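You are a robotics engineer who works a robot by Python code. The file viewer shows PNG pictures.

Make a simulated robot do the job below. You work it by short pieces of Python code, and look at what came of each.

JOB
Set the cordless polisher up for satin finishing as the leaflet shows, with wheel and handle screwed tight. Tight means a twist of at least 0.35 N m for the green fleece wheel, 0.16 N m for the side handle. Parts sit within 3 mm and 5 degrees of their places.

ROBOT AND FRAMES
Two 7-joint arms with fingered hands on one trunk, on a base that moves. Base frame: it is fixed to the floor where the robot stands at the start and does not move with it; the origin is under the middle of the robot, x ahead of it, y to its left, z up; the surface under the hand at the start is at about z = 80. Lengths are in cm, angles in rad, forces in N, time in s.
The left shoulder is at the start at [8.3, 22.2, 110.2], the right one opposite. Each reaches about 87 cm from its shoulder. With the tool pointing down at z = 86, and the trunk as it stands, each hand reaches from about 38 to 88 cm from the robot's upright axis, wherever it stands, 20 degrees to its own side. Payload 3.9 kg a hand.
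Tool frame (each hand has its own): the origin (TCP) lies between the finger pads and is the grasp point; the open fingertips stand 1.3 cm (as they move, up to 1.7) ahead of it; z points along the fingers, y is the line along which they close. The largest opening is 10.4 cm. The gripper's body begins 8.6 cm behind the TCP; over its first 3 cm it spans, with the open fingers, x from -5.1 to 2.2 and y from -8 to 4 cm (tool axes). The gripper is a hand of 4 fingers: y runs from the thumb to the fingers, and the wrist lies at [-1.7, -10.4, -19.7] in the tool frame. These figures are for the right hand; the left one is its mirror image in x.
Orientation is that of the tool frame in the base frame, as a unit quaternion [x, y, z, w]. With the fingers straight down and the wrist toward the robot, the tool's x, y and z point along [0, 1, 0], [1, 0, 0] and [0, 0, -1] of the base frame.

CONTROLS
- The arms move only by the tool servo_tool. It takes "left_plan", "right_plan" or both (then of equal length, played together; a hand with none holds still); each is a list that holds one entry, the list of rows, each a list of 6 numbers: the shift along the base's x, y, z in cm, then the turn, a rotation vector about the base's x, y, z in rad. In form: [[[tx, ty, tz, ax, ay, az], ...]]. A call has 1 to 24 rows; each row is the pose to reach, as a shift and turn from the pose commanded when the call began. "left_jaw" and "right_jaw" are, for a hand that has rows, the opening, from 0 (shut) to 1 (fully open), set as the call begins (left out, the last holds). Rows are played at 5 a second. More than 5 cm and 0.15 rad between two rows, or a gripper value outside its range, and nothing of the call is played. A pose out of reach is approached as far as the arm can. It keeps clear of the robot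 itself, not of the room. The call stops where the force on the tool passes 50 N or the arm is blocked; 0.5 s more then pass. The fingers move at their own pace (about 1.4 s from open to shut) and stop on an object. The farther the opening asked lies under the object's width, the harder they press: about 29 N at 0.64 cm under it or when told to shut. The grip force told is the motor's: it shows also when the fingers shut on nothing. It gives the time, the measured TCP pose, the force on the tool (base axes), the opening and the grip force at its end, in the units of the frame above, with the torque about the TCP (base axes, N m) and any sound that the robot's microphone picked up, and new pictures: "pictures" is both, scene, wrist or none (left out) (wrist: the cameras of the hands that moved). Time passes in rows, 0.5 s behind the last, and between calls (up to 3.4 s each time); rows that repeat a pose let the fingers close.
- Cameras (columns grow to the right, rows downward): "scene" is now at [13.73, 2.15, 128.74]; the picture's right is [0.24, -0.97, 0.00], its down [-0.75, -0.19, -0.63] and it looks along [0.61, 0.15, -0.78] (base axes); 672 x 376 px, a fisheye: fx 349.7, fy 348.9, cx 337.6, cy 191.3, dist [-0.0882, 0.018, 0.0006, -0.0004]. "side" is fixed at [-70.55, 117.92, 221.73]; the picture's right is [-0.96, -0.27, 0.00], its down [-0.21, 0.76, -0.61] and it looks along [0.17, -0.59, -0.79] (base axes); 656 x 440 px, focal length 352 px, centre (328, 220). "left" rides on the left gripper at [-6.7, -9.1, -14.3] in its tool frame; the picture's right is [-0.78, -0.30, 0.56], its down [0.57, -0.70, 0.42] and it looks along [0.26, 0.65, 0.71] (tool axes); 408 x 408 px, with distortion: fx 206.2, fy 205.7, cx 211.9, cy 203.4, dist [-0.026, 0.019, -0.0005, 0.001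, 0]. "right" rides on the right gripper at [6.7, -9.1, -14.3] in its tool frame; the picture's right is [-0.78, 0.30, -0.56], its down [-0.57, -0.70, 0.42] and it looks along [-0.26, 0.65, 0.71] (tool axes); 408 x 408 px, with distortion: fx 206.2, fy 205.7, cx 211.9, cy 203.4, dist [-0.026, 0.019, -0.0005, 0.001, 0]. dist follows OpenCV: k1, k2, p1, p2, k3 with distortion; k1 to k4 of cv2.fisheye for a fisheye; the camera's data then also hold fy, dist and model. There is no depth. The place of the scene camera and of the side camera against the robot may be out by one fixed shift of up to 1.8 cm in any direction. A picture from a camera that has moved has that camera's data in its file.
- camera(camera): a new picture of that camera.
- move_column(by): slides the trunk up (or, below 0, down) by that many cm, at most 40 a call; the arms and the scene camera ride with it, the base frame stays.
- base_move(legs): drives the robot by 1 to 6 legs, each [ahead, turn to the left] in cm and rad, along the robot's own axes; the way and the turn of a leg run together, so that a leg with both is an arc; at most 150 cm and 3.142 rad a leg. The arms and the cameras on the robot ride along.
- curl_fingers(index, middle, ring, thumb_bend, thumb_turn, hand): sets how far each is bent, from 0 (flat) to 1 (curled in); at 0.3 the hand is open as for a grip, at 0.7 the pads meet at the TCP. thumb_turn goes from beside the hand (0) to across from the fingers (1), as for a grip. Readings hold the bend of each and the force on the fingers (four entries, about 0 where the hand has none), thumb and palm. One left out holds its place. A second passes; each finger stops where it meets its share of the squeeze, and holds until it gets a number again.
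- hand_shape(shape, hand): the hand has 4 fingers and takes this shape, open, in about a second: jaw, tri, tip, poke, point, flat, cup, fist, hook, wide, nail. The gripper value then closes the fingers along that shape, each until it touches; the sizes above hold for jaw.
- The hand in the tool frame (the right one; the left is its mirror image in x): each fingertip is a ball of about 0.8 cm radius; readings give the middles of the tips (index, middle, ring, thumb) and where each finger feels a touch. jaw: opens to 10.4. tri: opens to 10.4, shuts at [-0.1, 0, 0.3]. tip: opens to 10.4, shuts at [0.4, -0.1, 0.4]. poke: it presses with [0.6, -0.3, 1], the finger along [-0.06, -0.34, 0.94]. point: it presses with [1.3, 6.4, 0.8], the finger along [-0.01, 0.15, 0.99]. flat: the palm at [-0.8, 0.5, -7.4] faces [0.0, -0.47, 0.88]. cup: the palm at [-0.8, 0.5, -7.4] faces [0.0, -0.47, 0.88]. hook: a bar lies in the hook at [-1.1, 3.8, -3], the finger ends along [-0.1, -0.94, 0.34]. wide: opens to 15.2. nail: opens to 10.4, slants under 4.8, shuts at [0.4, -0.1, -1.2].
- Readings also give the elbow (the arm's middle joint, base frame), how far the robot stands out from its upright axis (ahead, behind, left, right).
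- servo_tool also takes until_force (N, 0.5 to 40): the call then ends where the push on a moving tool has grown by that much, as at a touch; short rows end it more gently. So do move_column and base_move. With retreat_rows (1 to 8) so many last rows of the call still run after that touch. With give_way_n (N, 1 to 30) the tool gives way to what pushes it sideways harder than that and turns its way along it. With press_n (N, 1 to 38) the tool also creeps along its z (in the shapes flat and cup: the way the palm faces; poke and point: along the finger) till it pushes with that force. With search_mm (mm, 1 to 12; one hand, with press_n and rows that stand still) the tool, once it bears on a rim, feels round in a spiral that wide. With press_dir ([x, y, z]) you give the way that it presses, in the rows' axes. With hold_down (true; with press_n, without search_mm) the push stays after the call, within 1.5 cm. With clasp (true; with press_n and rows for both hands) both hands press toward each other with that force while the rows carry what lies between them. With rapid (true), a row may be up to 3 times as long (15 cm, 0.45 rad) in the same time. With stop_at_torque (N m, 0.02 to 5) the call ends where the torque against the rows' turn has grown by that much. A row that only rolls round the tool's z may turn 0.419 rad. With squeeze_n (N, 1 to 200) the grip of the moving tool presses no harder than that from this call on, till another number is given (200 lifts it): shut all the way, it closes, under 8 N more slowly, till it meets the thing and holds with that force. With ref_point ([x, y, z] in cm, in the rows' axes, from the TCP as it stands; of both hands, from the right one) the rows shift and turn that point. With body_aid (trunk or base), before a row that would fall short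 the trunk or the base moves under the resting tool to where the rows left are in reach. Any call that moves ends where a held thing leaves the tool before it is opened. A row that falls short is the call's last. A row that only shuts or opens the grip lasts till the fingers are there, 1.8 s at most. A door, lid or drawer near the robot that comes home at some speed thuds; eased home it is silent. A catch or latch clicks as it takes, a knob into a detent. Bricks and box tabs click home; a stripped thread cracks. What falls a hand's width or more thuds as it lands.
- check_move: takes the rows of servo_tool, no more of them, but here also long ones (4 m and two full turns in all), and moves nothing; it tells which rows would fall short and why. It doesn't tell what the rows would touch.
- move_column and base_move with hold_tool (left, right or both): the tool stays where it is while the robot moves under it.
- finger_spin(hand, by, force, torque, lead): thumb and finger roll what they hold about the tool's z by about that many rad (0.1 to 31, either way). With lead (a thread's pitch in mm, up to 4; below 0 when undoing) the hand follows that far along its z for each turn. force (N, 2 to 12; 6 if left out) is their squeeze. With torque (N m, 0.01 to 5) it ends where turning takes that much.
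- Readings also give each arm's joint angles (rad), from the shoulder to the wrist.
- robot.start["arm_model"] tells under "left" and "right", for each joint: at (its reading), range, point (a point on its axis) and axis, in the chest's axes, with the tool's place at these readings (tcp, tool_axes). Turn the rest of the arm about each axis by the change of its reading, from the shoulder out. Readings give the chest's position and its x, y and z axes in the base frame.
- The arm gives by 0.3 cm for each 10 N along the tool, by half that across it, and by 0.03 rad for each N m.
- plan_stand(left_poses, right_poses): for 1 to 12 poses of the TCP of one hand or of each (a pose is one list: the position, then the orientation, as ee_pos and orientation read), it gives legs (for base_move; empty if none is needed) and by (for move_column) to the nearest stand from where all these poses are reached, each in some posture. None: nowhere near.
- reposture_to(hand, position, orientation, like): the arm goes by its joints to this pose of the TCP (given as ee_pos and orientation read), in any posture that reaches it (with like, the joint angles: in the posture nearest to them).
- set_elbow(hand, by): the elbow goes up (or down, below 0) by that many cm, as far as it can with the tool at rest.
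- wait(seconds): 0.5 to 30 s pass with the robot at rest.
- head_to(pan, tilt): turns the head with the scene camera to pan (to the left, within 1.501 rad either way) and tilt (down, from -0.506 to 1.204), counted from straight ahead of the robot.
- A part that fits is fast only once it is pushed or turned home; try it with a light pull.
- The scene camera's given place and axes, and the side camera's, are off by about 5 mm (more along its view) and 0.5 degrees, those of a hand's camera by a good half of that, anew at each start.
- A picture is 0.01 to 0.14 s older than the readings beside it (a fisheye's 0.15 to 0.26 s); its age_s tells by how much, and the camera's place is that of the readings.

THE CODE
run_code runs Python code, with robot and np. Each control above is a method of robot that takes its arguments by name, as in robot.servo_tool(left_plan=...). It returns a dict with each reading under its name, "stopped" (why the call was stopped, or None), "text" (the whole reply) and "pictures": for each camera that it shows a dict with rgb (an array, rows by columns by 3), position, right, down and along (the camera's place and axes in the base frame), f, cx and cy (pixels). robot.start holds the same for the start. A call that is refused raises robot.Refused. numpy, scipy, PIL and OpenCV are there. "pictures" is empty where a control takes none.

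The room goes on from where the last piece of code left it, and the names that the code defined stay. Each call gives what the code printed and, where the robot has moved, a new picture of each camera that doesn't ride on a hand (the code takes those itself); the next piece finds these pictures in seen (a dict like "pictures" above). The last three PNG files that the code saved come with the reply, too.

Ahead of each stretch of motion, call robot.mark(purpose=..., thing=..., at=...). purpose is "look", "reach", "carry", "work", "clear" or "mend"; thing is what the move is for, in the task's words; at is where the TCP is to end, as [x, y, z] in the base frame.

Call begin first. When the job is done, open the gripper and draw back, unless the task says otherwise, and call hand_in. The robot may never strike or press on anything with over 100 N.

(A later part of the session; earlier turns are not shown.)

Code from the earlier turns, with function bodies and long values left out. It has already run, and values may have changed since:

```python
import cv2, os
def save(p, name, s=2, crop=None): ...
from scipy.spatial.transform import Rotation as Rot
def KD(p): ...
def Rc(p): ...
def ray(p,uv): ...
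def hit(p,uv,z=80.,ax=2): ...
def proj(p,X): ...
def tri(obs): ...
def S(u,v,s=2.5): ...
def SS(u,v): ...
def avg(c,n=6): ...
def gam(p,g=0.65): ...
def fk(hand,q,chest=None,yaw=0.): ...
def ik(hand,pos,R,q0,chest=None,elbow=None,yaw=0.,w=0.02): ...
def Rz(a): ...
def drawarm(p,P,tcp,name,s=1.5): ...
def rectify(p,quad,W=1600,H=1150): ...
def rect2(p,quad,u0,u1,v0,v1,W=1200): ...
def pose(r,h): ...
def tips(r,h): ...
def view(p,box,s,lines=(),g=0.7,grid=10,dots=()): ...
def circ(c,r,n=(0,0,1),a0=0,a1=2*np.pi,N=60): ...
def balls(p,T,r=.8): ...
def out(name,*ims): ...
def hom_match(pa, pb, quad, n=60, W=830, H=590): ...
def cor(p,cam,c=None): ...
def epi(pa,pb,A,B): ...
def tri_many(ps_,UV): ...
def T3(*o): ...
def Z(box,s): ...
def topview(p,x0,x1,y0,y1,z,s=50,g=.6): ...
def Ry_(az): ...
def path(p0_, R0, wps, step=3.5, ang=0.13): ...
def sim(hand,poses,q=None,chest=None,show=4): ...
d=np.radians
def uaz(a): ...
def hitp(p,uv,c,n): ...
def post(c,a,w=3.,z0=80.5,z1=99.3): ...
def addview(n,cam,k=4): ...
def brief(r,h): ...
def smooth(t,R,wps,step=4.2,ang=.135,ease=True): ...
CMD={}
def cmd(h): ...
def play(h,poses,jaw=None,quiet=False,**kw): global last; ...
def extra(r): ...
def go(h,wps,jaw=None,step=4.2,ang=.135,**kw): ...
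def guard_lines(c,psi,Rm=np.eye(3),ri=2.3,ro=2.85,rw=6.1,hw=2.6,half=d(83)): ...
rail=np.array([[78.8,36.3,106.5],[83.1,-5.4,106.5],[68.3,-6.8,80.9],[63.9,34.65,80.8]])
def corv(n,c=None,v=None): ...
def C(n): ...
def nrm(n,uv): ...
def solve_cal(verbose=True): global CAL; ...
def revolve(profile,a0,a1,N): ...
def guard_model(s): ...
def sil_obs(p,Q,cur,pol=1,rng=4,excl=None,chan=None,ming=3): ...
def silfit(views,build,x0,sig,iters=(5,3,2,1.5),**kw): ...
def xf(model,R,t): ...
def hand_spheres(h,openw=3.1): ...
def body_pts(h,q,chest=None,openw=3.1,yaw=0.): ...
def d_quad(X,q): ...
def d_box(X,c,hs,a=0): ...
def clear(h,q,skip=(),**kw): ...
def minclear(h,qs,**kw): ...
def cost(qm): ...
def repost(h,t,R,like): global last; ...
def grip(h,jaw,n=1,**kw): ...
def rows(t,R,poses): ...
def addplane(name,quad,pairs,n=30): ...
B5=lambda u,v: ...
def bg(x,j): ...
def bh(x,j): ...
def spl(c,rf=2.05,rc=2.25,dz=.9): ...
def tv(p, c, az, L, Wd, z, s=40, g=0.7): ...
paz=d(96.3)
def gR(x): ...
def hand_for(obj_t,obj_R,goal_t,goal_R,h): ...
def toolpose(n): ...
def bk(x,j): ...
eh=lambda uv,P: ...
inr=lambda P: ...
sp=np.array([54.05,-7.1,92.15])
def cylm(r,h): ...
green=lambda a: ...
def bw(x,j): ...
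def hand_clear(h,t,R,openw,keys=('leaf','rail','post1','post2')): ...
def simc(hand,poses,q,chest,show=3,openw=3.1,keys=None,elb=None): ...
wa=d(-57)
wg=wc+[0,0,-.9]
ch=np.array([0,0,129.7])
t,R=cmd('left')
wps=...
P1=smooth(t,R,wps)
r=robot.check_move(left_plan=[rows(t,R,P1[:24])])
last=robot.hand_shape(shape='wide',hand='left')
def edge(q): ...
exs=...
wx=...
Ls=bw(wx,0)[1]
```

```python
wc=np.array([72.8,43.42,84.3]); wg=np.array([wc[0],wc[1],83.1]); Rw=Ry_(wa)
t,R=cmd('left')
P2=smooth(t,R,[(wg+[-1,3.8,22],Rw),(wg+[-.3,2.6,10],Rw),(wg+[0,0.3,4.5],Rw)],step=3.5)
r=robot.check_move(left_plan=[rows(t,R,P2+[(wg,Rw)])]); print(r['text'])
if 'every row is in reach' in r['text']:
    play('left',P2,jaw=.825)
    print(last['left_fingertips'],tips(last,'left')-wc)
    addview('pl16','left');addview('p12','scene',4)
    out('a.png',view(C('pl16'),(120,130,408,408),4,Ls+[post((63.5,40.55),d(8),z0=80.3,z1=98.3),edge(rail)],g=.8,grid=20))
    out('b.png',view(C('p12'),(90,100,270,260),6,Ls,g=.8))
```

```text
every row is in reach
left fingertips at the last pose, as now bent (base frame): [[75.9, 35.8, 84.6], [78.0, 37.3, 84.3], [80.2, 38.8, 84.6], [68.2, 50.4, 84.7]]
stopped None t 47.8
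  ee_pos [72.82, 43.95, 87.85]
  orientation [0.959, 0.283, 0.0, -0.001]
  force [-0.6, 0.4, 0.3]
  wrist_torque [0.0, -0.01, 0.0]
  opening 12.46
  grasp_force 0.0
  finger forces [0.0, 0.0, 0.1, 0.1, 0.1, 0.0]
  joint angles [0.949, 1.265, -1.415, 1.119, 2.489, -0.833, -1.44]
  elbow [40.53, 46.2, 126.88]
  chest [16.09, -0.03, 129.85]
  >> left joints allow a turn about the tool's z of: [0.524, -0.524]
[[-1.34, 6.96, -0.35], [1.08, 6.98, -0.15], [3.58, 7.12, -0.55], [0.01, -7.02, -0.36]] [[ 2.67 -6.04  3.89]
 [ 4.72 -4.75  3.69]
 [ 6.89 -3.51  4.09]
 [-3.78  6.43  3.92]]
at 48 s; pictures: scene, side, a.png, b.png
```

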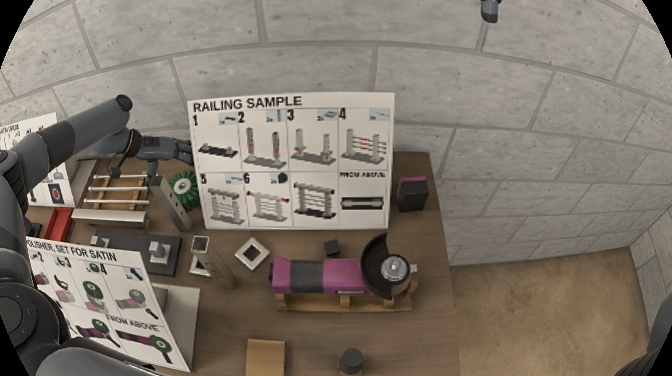

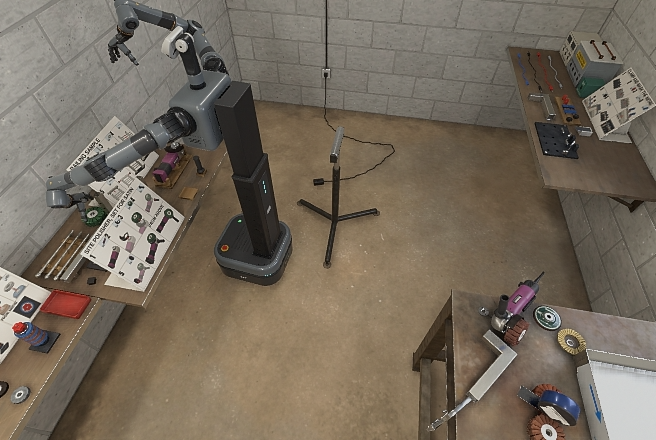

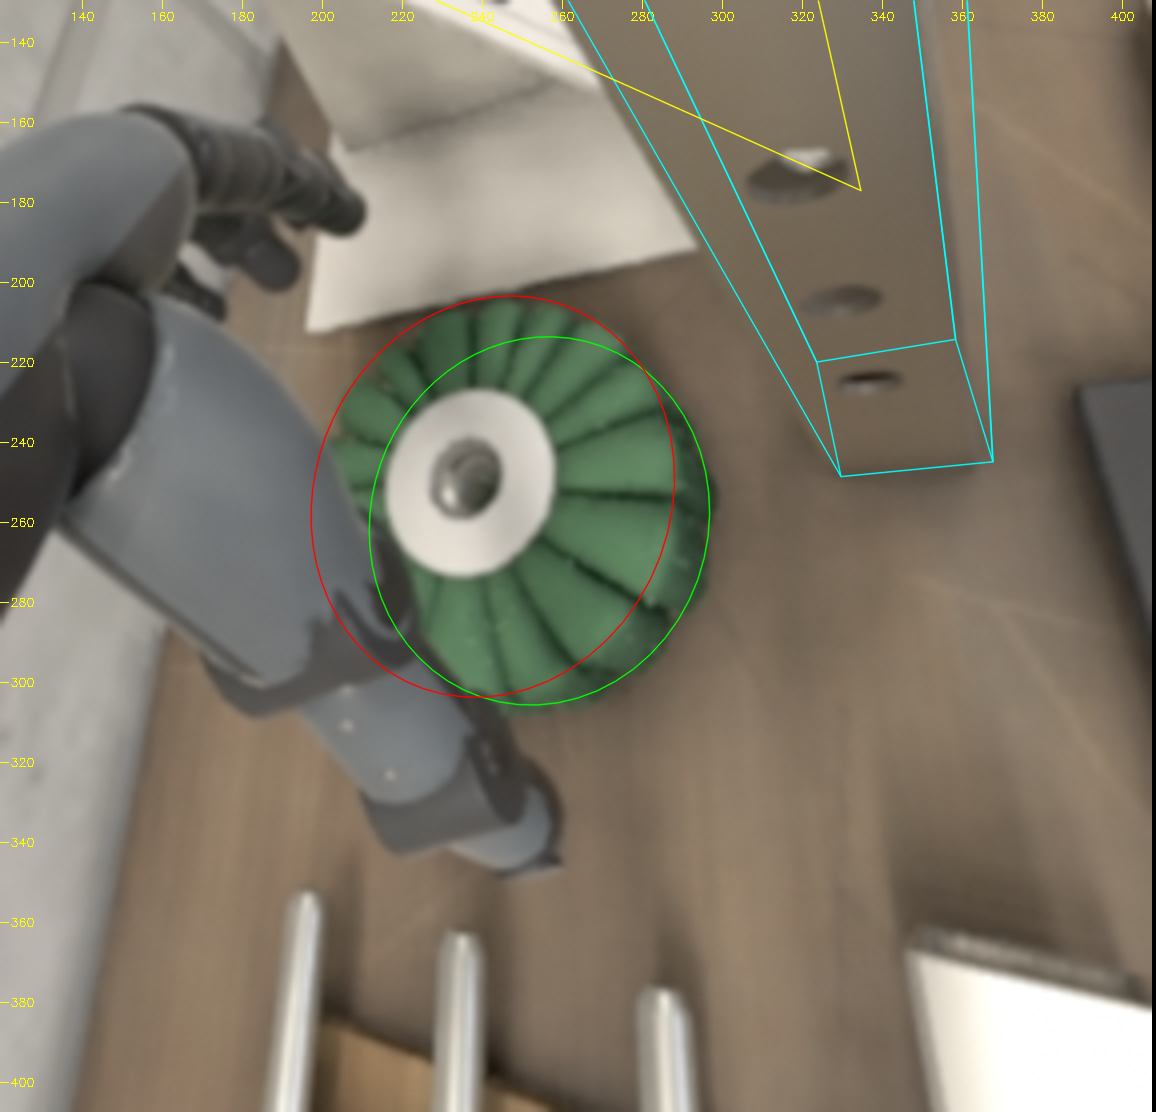

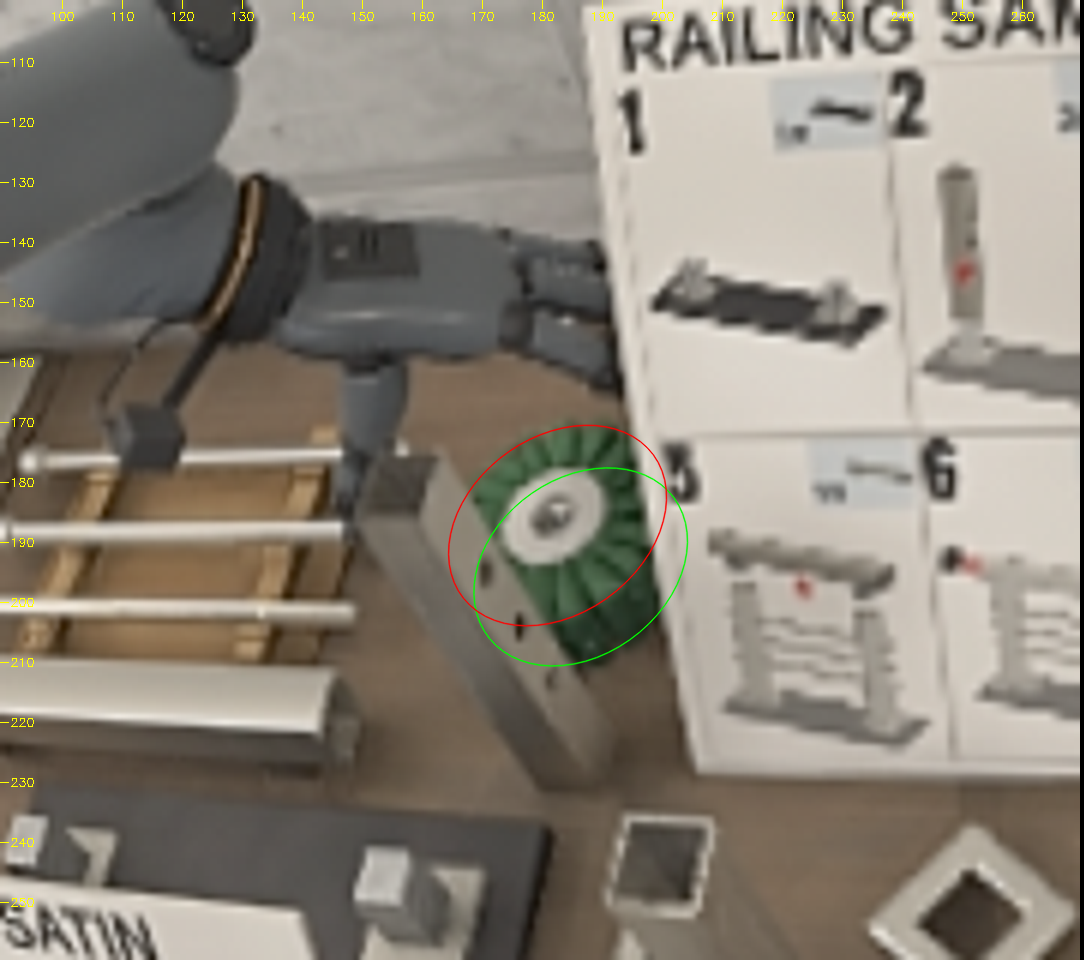

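```python
def discm(r): 
    Q,c=revolve([(.01,0),(r,0)],0,2*np.pi,61); return Q,c[1:2]
def bd(x,j): return xf(discm(x[3]),np.eye(3),x[:3])
white=lambda a:-a[...,0]
hx,O=silfit([C('pl15'),C('pl16'),C('p11'),C('pl1')],bd,[72.8,43.4,84.3,2.45],[.5,.5,.5,.3],iters=(4,2,1.5),chan=white,excls=[None,lambda uv,P:uv[0]<222 and uv[1]>255,lambda uv,P:uv[0]<176,lambda uv,P:uv[1]>259]); print(hx)
print(hit(C('pl16'),(236,249),hx[2]))
wg=np.array([hx[0],hx[1],hx[2]-1.15]); print(wg)
if np.linalg.norm(hx[:3]-wc)<.5:
    go('left',[(wg,Rw)],step=2.,quiet=True)
    addview('pl17','left')
    brief(last,'left')
    if not last['stopped'] and np.linalg.norm(last['left_force'])<3:
        grip('left',0.,squeeze_n=20)
        print(last['left_fingertips'])
        addview('pl18','left')
        out('a.png',view(C('pl17'),(130,150,330,370),4,bd(hx,0)[1],g=.8,grid=20),view(C('pl18'),(130,150,330,370),4,bd(hx,0)[1],g=.8,grid=20))
```

```text
n [61, 54, 44, 40] med res 0.3
[72.84 43.49 84.08  2.43]
[72.8  43.5  84.08]
[72.84 43.49 82.93]
stopped None t 49.0
  ee_pos [72.7, 43.33, 82.77]
  orientation [0.959, 0.284, 0.0, 0.0]
  force [0.1, -0.4, -0.3]
  wrist_torque [0.0, 0.02, 0.01]
  opening 12.46
  grasp_force 0.1
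  finger forces [0.0, 0.1, 0.0, 0.0, 0.1, 0.0]
  joint angles [0.848, 1.138, -1.321, 0.983, 2.443, -0.833, -1.492]
  elbow [41.26, 44.61, 122.89]
  chest [16.11, 0.0, 129.61]
stopped None t 51.1
  ee_pos [72.63, 43.18, 82.88]
  orientation [0.959, 0.284, -0.001, -0.005]
  force [-1.0, 0.2, 4.0]
  wrist_torque [0.16, 0.06, 0.06]
  opening 11.55
  grasp_force 15.2
  finger forces [13.0, 3.5, 0.0, 0.0, 16.9, 0.0]
  joint angles [0.855, 1.143, -1.332, 0.995, 2.436, -0.827, -1.482]
  elbow [41.1, 44.73, 123.32]
  chest [15.95, -0.12, 129.58]
  >> left joints allow a turn about the tool's z of: [0.349, -1.047]
[[-1.29, 5.45, 0.42], [1.07, 5.06, 0.38], [3.38, 4.94, -0.03], [0.11, -7.05, -0.46]]
at 51 s; pictures: scene, side, a.png
```

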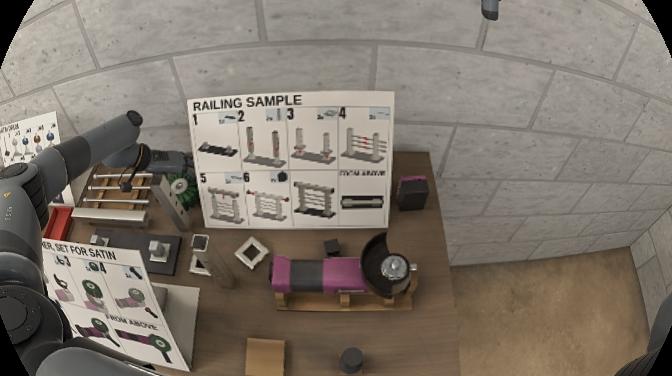

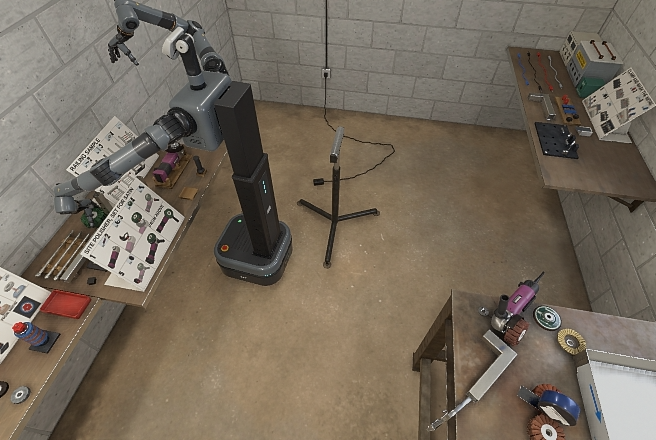

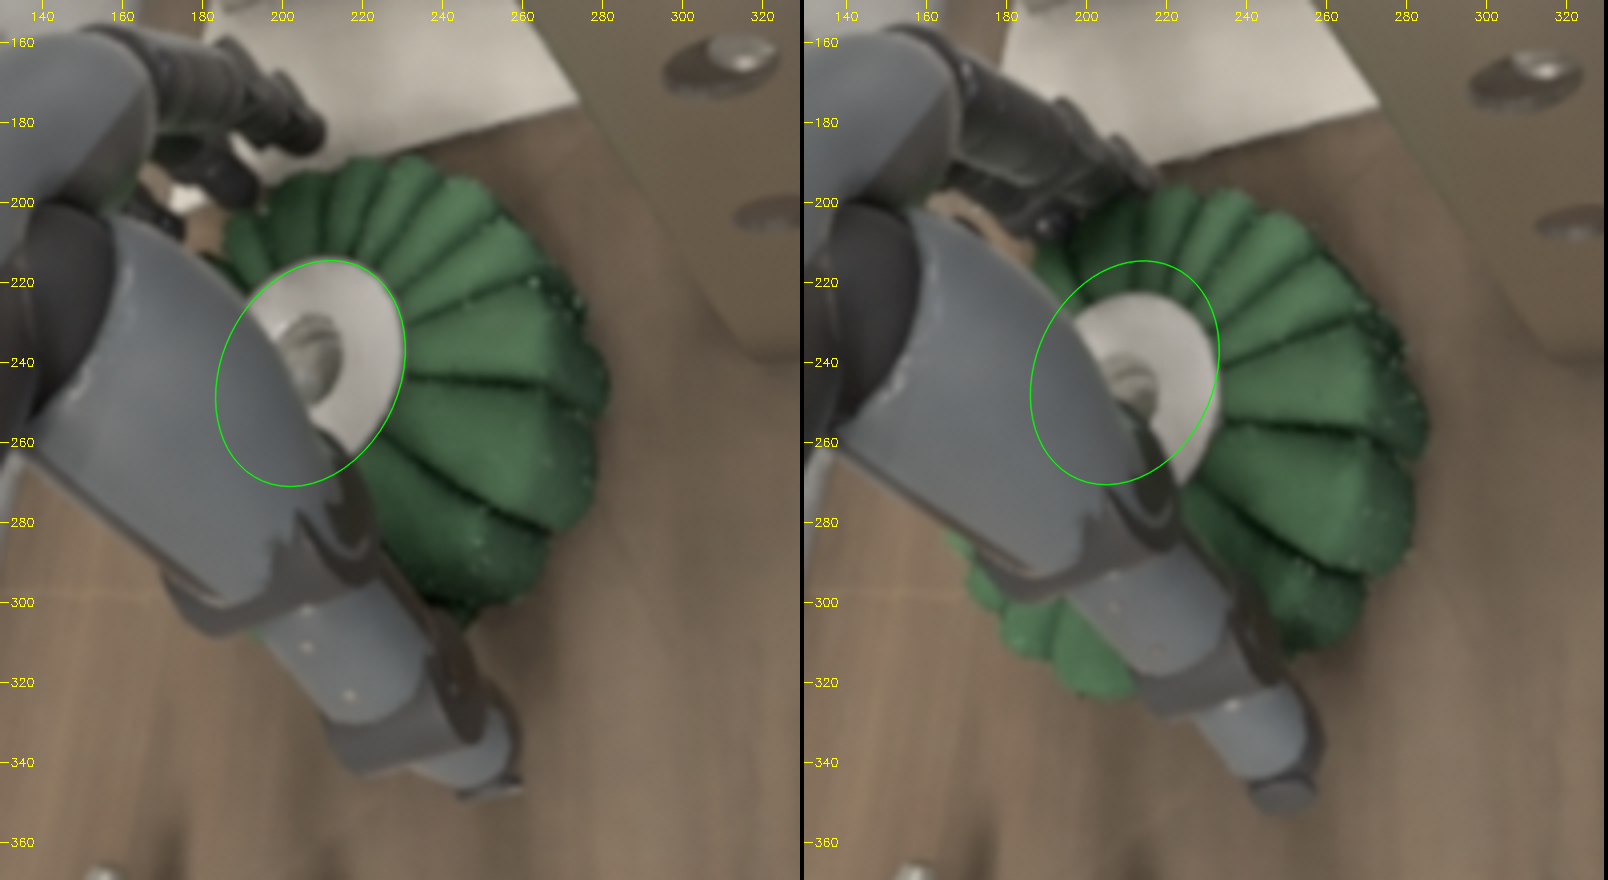

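```python
print(last['text'][:900])
addview('p13','scene',6)
def bd2(x,j): return xf(discm(2.43),Rot.from_rotvec([x[3],x[4],0]).as_matrix(),x[:3])
t,R=pose(last,'left')
g0=hit(C('pl18'),(209.5,252),84.08); print(g0,(g0-t)@R)
hx2,O=silfit([C('pl18')],bd2,[*g0,0,0],[.5,.5,.1,.02,.02],iters=(4,2,1.5),chan=white,excls=[lambda uv,P:uv[0]<199+(uv[1]-228)*.6]); print(hx2,(hx2[:3]-t)@R)
out('a.png',view(C('pl18'),(130,150,330,370),4,bd2(hx2,0)[1]+[circ(hx2[:3]-[0,0,.5],5.2),circ(hx2[:3]-[0,0,3.3],5.2)]+balls(C('pl18'),tips(last,'left')),g=.8,grid=20),view(C('p13'),(120,135,220,235),9,bd2(hx2,0)[1]))
```

```text
clock: 51.1
left_ee_pos: [72.63, 43.18, 82.88]
left_orientation: [0.959, 0.284, -0.001, -0.005]
left_force: [-1.0, 0.2, 4.0]
left_mean force: [0.12, -0.75, 1.62]
left_wrist_torque: [0.16, 0.06, 0.06]
left_opening: 11.55
left_grasp_force: 15.2
left_shape: wide
left_bend: [0.32, 0.37, 0.38, 0.0, 0.97]
left_finger forces: [13.0, 3.5, 0.0, 0.0, 16.9, 0.0]
left_fingertips: [[-1.29, 5.45, 0.42], [1.07, 5.06, 0.38], [3.38, 4.94, -0.03], [0.11, -7.05, -0.46]]
left_touch: [[-1.1, 4.21, -1.0], [0.97, 4.51, 0.37], -, [-0.06, -5.73, -1.05]]
left_joint angles: [0.855, 1.143, -1.332, 0.995, 2.436, -0.827, -1.482]
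left_elbow: [41.1, 44.73, 123.32]
right_ee_pos: [65.4, -10.78, 136.49]
right_orientation: [0.707, 0.707, 0.0, 0.0]
right_force: [0.2, 0.3, -0.4]
right_mean force: [0.02, 0.07, -0.03]
right_wrist_torque: [-0.05, 0.03, -0.02]
right_opening: 10.38
right_grasp_force: 0.1
right_shape: jaw
right_be
[72.5  44.4  84.08] [ 0.55 -1.11 -1.19]
n [27] med res 0.09
[72.76 44.27 84.08  0.   -0.  ] [ 0.71 -0.85 -1.19]
at 51 s; pictures: a.png
```

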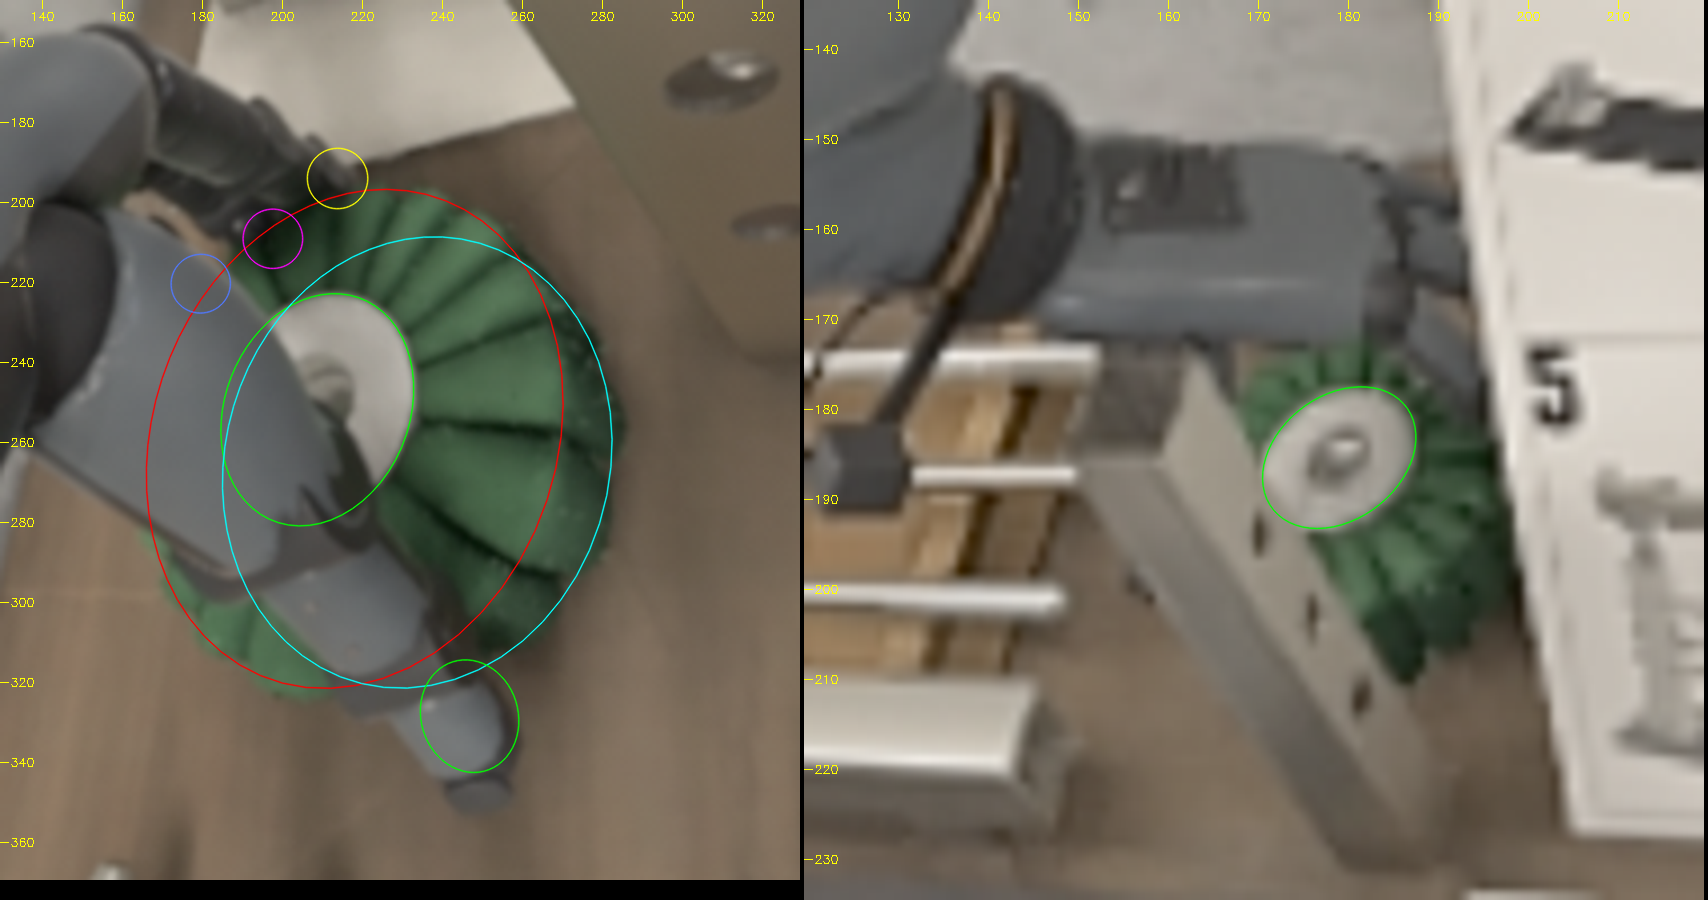

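```python
robot.mark(purpose='carry',thing='green fleece wheel',at=[54.0,-7.1,97.0])
t,R=cmd('left')
play('left',[(t+[0,.05,.5],R),(t+[0,.15,1.4],R),(t+[0,.3,2.5],R)])
print(last['left_fingertips'],last['left_touch'])
addview('pl19','left');addview('p14','scene',6)
t,R=pose(last,'left')
def fit_hub(hv,sv,guess_tool,exs=None,tilt=.05):
    t,R=pose(last,'left'); g=t+R@np.array(guess_tool)
    x,O=silfit([C(hv),C(sv)],bd2,[*g,0,0],[.4,.4,.4,tilt,tilt],iters=(5,3,2,1.5),chan=white,excls=[lambda uv,P:uv[0]<201+(uv[1]-228)*.6,exs]); print(x[:3],np.degrees(x[3:]),'tool',(x[:3]-t)@R); return x
hx3=fit_hub('pl19','p14',[.71,-.85,-1.19],lambda uv,P:uv[0]<171 or uv[1]<176)
out('a.png',view(C('pl19'),(130,150,330,370),4,bd2(hx3,0)[1],g=.8,grid=20),view(C('p14'),(120,135,220,235),9,bd2(hx3,0)[1]))
```

```text
stopped None t 52.2
  ee_pos [72.74, 43.85, 85.19]
  orientation [0.959, 0.284, 0.0, -0.002]
  force [-0.2, 0.6, 1.4]
  wrist_torque [0.11, 0.02, -0.01]
  opening 8.7
  grasp_force 19.1
  finger forces [0.3, 0.0, 0.0, 0.0, 1.8, 0.1]
  joint angles [0.871, 1.21, -1.325, 1.068, 2.428, -0.834, -1.443]
  elbow [40.59, 45.78, 124.8]
  chest [15.99, 0.06, 129.59]
  >> left joints allow a turn about the tool's z of: [0.524, -0.524]
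[[-1.13, 4.35, 0.74], [1.08, 4.49, 0.37], [3.38, 4.94, -0.03], [-0.01, -5.18, 0.27]] [None, None, None, [0.08, -5.19, 1.12]]
n [6, 15] med res 0.36
[72.41 45.14 86.41] [-3.01 24.13] tool [ 0.43 -1.27 -1.21]
at 52 s; pictures: scene, side, a.png
```

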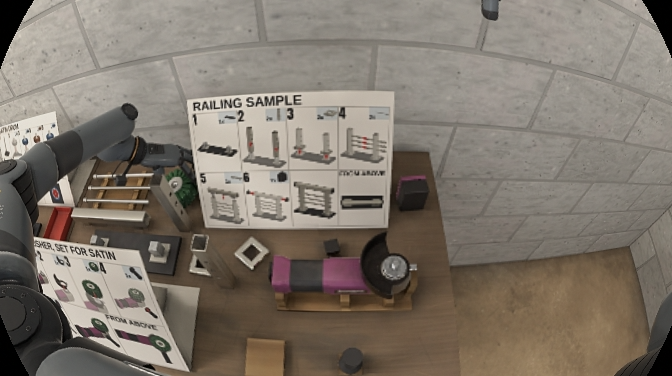

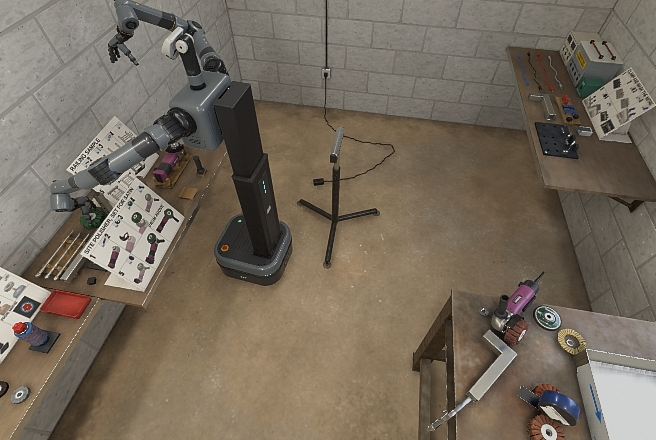

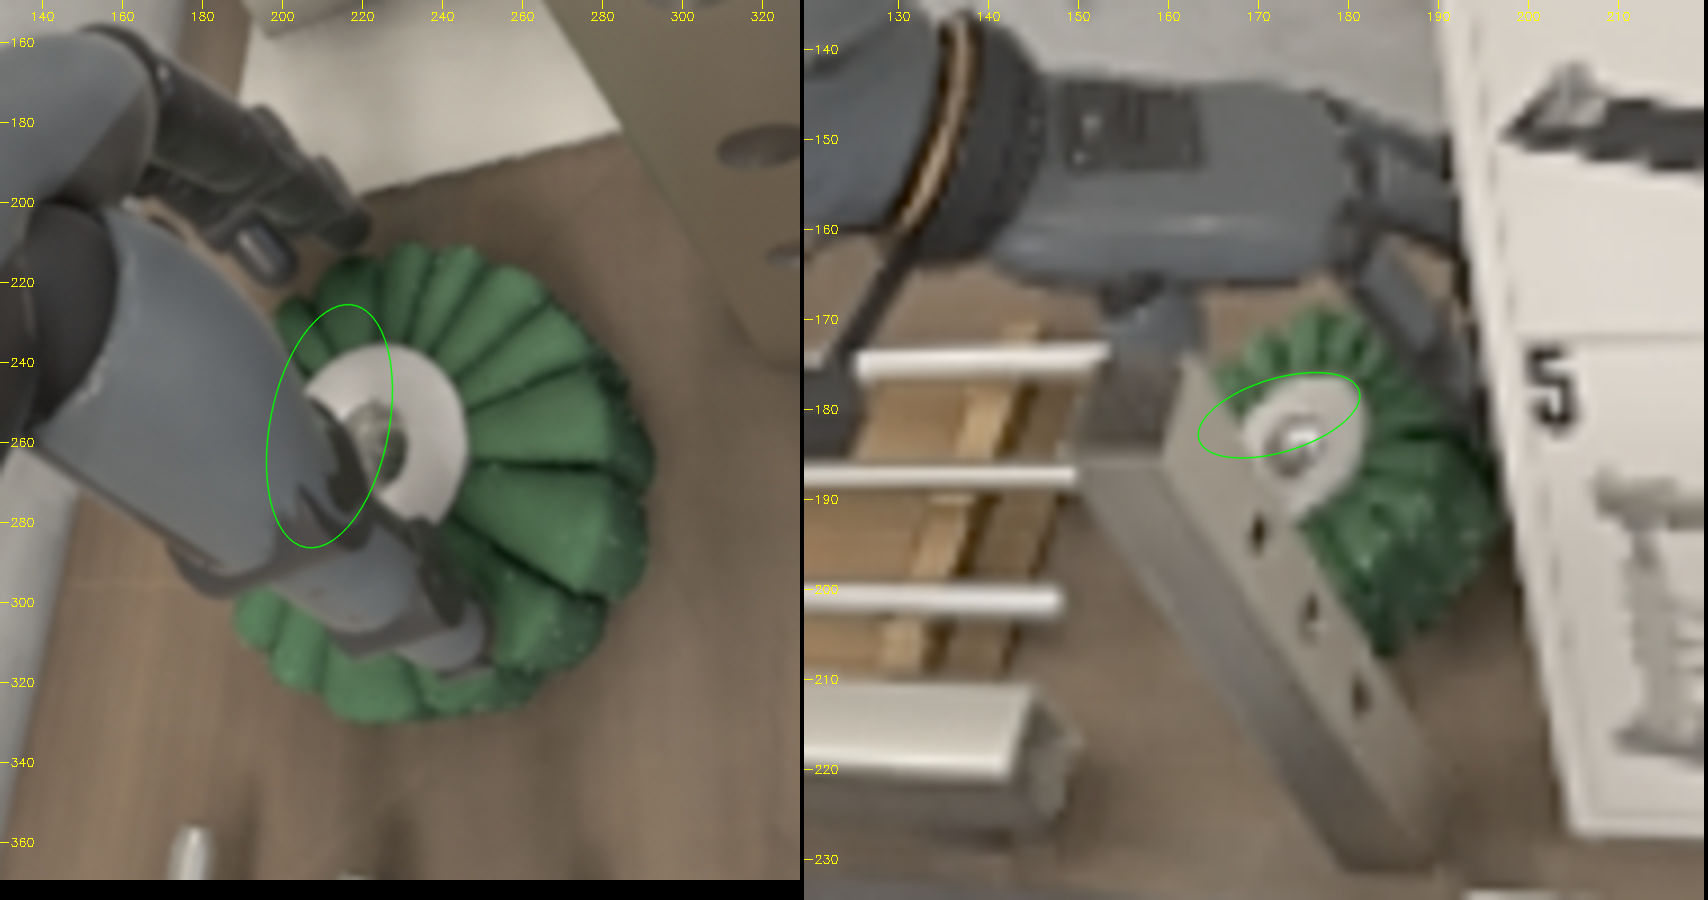

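```python
r=robot.camera(camera='left'); last.update({k:v for k,v in r.items() if k.startswith('left_')})
print(r['text'][:700])
addview('pl20','left');addview('p15','scene',6)
def yzview(p,t,R,x=0,s=35,yr=(-14,11),zr=(-14,3)):
    Zg,Yg=np.meshgrid(np.arange(zr[0],zr[1],1/s),np.arange(yr[0],yr[1],1/s),indexing='ij')
    X=np.stack([0*Yg+x,Yg,Zg],-1).reshape(-1,3)@R.T+t
    uv=proj(p,X).reshape(*Yg.shape,2).astype(np.float32); im=cv2.remap(gam(p,.6),uv[...,0],uv[...,1],cv2.INTER_CUBIC)
    for z in range(zr[0],zr[1]):
        cv2.putText(im,str(z),(2,int((z-zr[0])*s)+4),0,.4,(255,255,0),1)
        for y in range(yr[0],yr[1]): cv2.circle(im,(int((y-yr[0])*s),int((z-zr[0])*s)),1,(0,255,0),-1)
    for y in range(yr[0],yr[1]): cv2.putText(im,str(y),(int((y-yr[0])*s)-6,12),0,.4,(255,255,0),1)
    return im
out('a.png',yzview(C('p10'),*toolpose('pl14')),yzview(C('p11'),*toolpose('pl15')))
out('b.png',view(C('pl20'),(130,150,330,370),4,g=.8,grid=20),view(C('p15'),(120,135,220,235),9))
```

```text
taken
at 52 s; pictures: a.png, b.png
```

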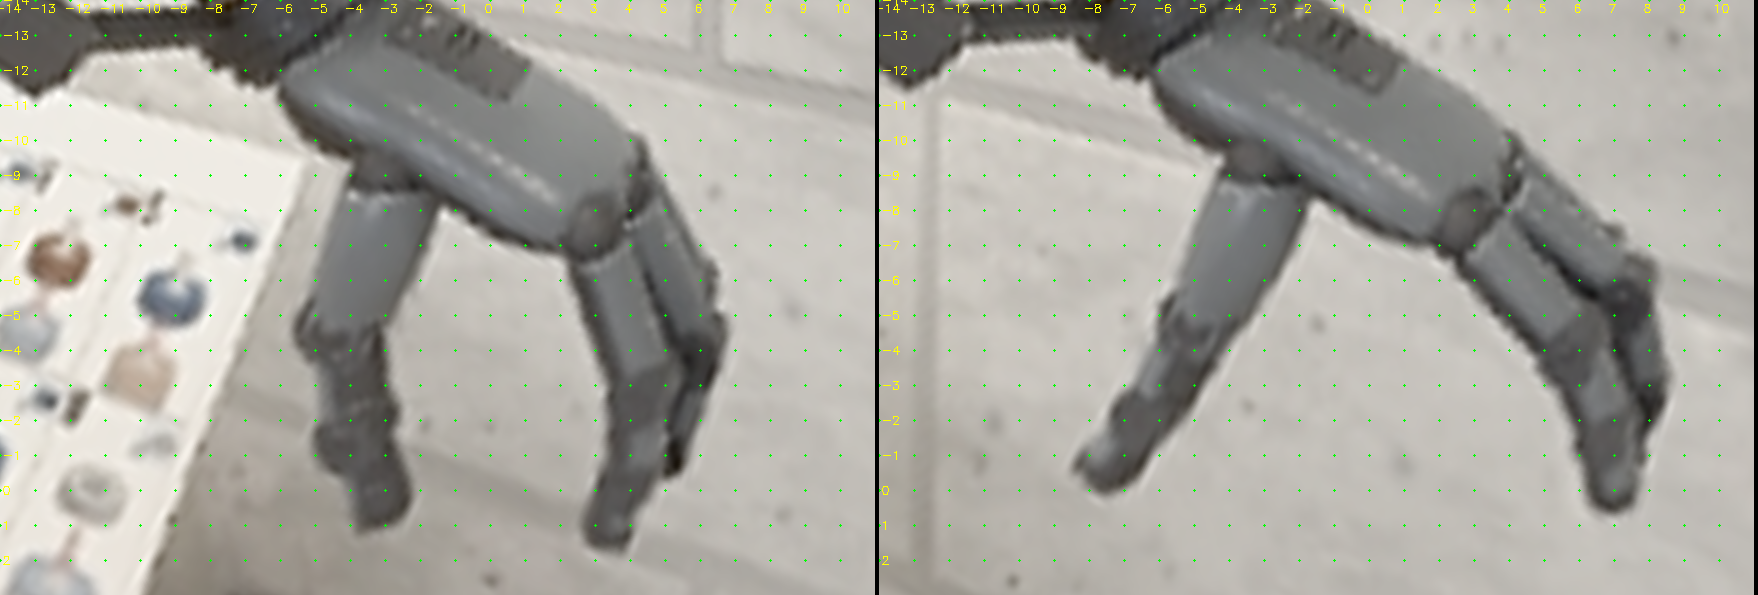

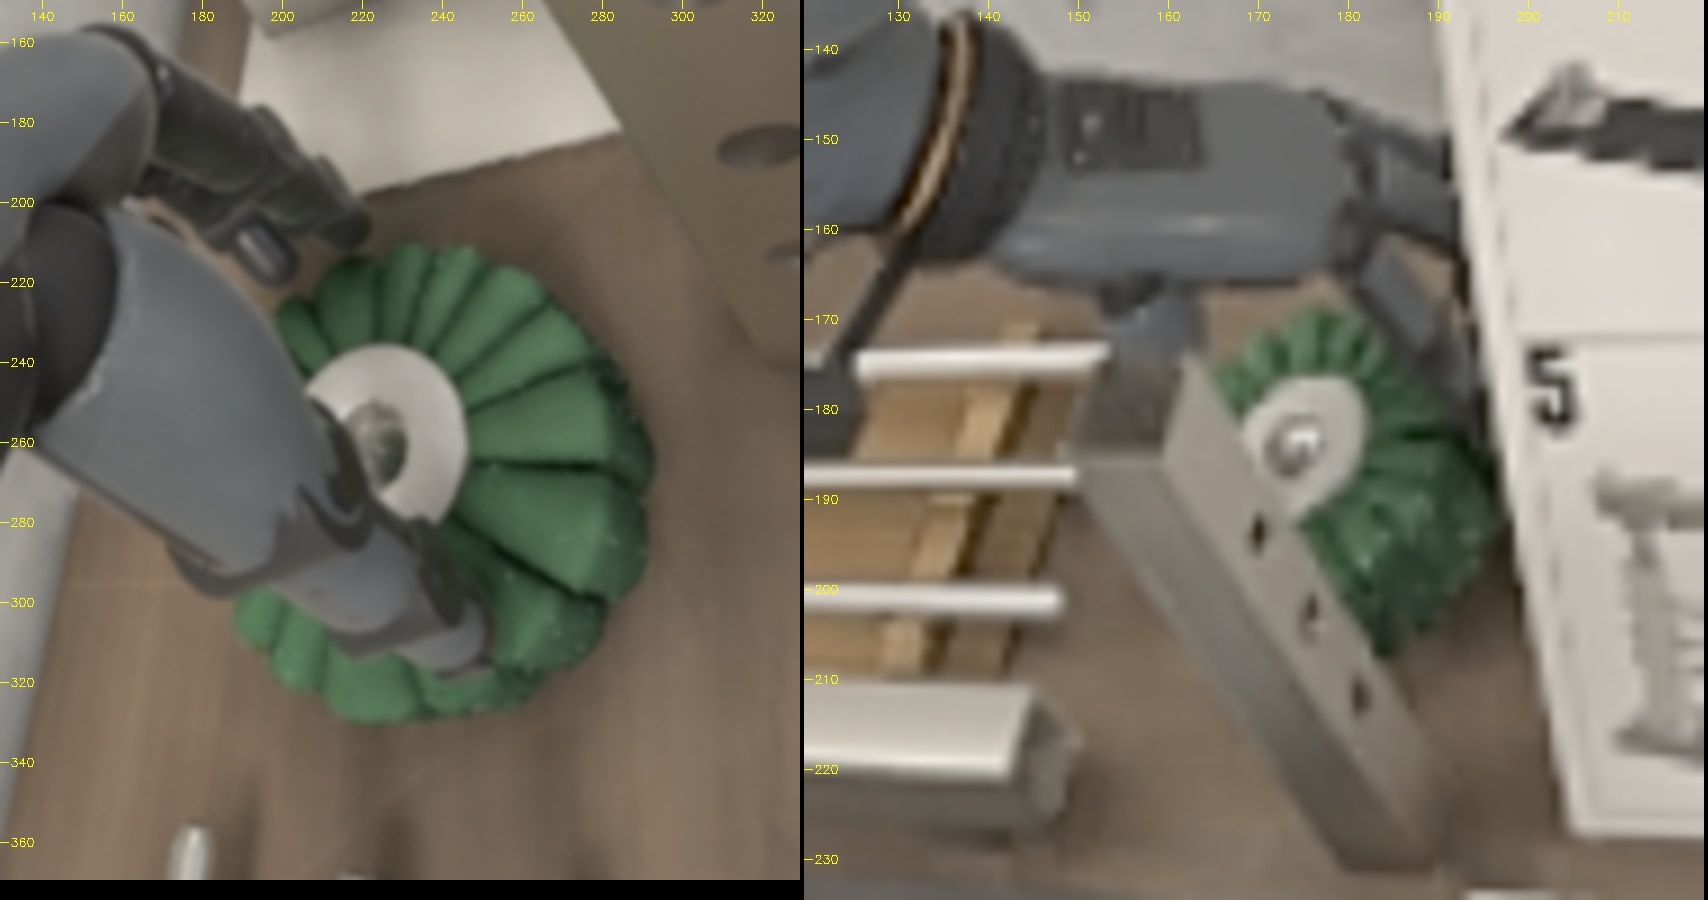

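```python
robot.mark(purpose='mend',thing='green fleece wheel',at=[72.7,44.5,83.0])
grip('left',.85,squeeze_n=9)
print(last['left_fingertips'],last['left_touch'],last['left_bend'])
addview('pl21','left');addview('p16','scene',6)
out('b.png',view(C('pl21'),(130,150,330,370),4,g=.8,grid=20),view(C('p16'),(120,135,220,235),9))
```

```text
stopped None t 53.2
  ee_pos [72.55, 43.66, 85.34]
  orientation [0.959, 0.283, -0.001, -0.001]
  force [0.4, -0.7, -0.6]
  wrist_torque [0.01, -0.01, -0.01]
  opening 12.89
  grasp_force 0.0
  finger forces [0.0, 0.1, 0.1, 0.0, 0.1, 0.0]
  joint angles [0.871, 1.208, -1.323, 1.066, 2.429, -0.836, -1.447]
  elbow [40.3, 45.9, 124.76]
  chest [16.06, -0.05, 129.62]
  >> left joints allow a turn about the tool's z of: [0.524, -0.524]
Traceback (most recent call last):
  File "code53", line 4, in <module>
    print(last['left_fingertips'],last['left_touch'],last['left_bend'])
                                  ~~~~^^^^^^^^^^^^^^
KeyError: 'left_touch'
at 53 s; pictures: scene, side
```

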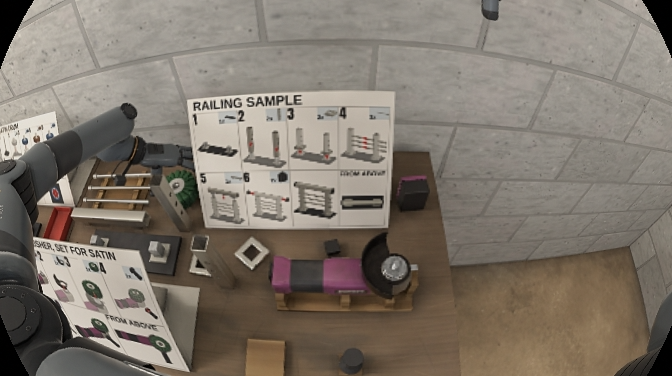

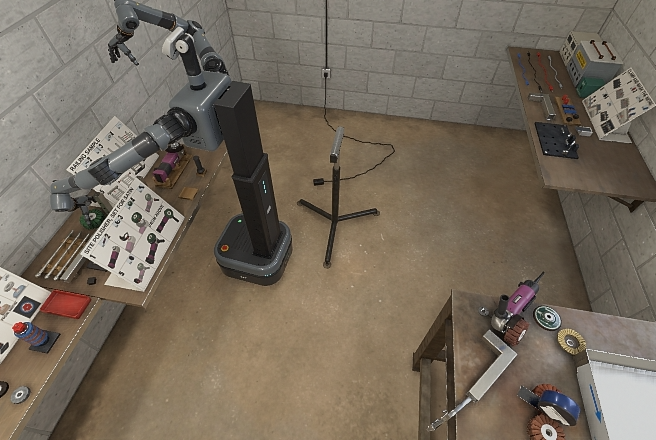

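```python
print(last['left_fingertips'],last['left_bend'])
addview('pl21','left');addview('p16','scene',6)
hx,O=silfit([C('pl21'),C('p16')],bd2,[72.75,44.3,84.08,0,0],[.5,.5,.1,.03,.03],iters=(6,4,2,1.5),chan=white,excls=[lambda uv,P:uv[0]<205+(uv[1]-245)*.5,lambda uv,P:uv[0]<175]); print(hx)
out('b.png',view(C('pl21'),(130,150,330,370),4,bd2(hx,0)[1],g=.8,grid=20),view(C('p16'),(120,135,220,235),9,bd2(hx,0)[1]))
t,R=pose(last,'left')
out('a.png',yzview(C('p16'),t,R),yzview(C('p13'),*toolpose('pl18')))
```

```text
[[-1.42, 7.08, -0.46], [1.05, 7.14, -0.42], [3.6, 7.32, -0.67], [0.04, -7.27, -0.49]] [0.23, 0.23, 0.21, 0.0, 0.97]
n [35, 32] med res 0.09
[72.71 45.3  84.01  0.01 -0.01]
at 53 s; pictures: b.png, a.png
```

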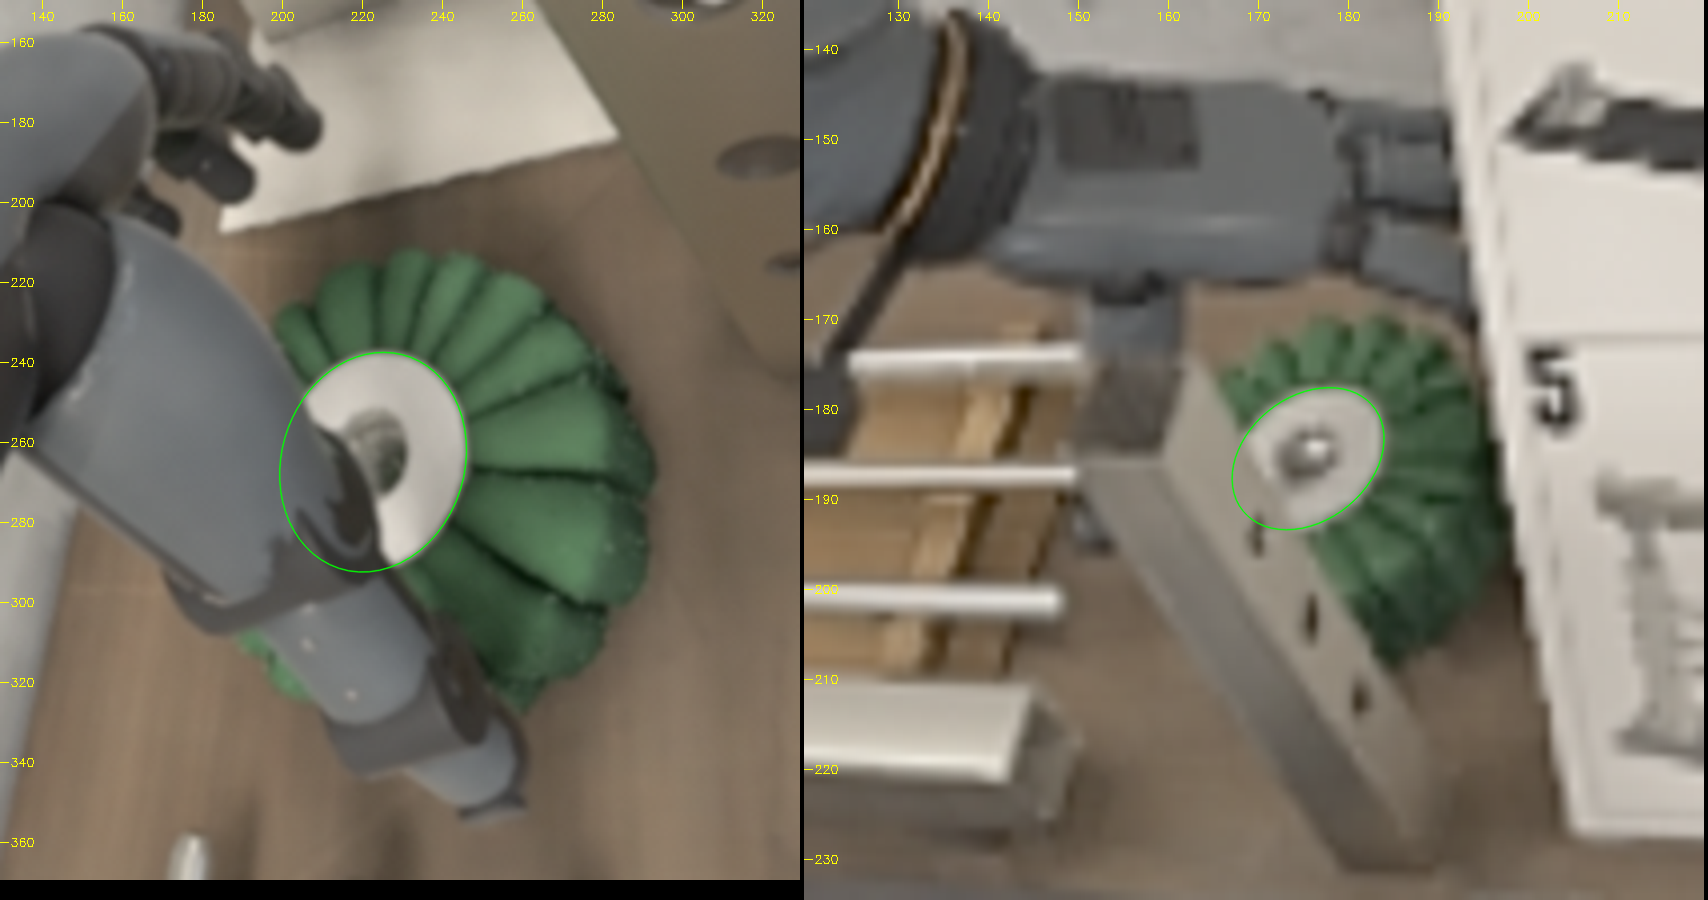

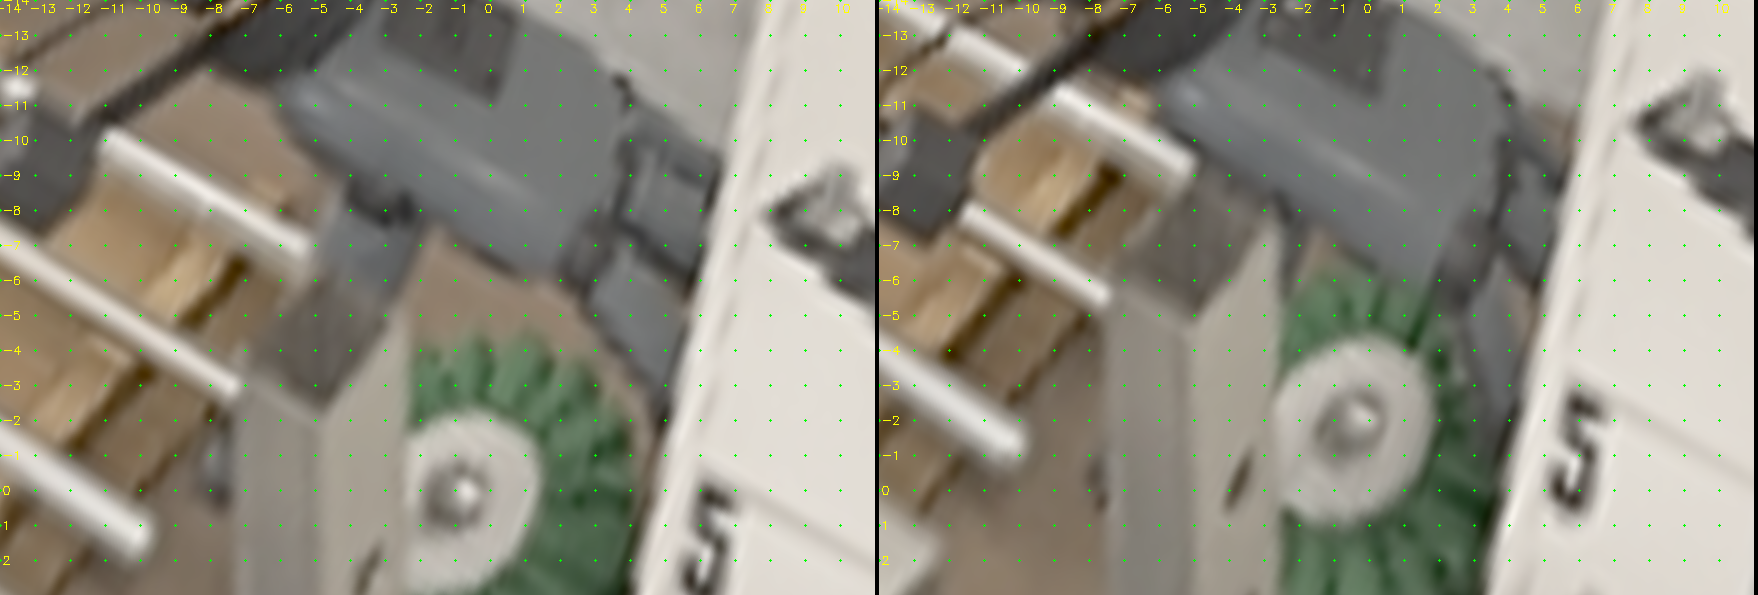

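```python
last=robot.curl_fingers(hand='left',index=0.2,middle=0.2,ring=0.2,thumb_bend=0.37); print(last['left_fingertips'],last['left_bend']); extra(last)
F=np.array(last['left_fingertips'])
addview('p17','scene',6); t,R=pose(last,'left')
out('a.png',yzview(C('p17'),t,R))
# wheel centre in the tool frame: 6.15 from the thumb tip, toward the gap between middle and ring
dirn=(F[1,:2]+F[2,:2])/2-F[3,:2]; dirn/=np.linalg.norm(dirn); cw=F[3,:2]+6.2*dirn
print(cw,np.linalg.norm(F[:,:2]-cw,axis=1))
```

```text
[[-1.33, 6.69, -0.13], [1.18, 6.94, 0.12], [3.63, 7.2, -0.63], [-0.11, -6.24, 0.12]] [0.26, 0.25, 0.21, 0.25, 0.97]
[ 1.04 -0.15] [7.24 7.09 7.79 6.2 ]
at 54 s; pictures: scene, side, a.png
```

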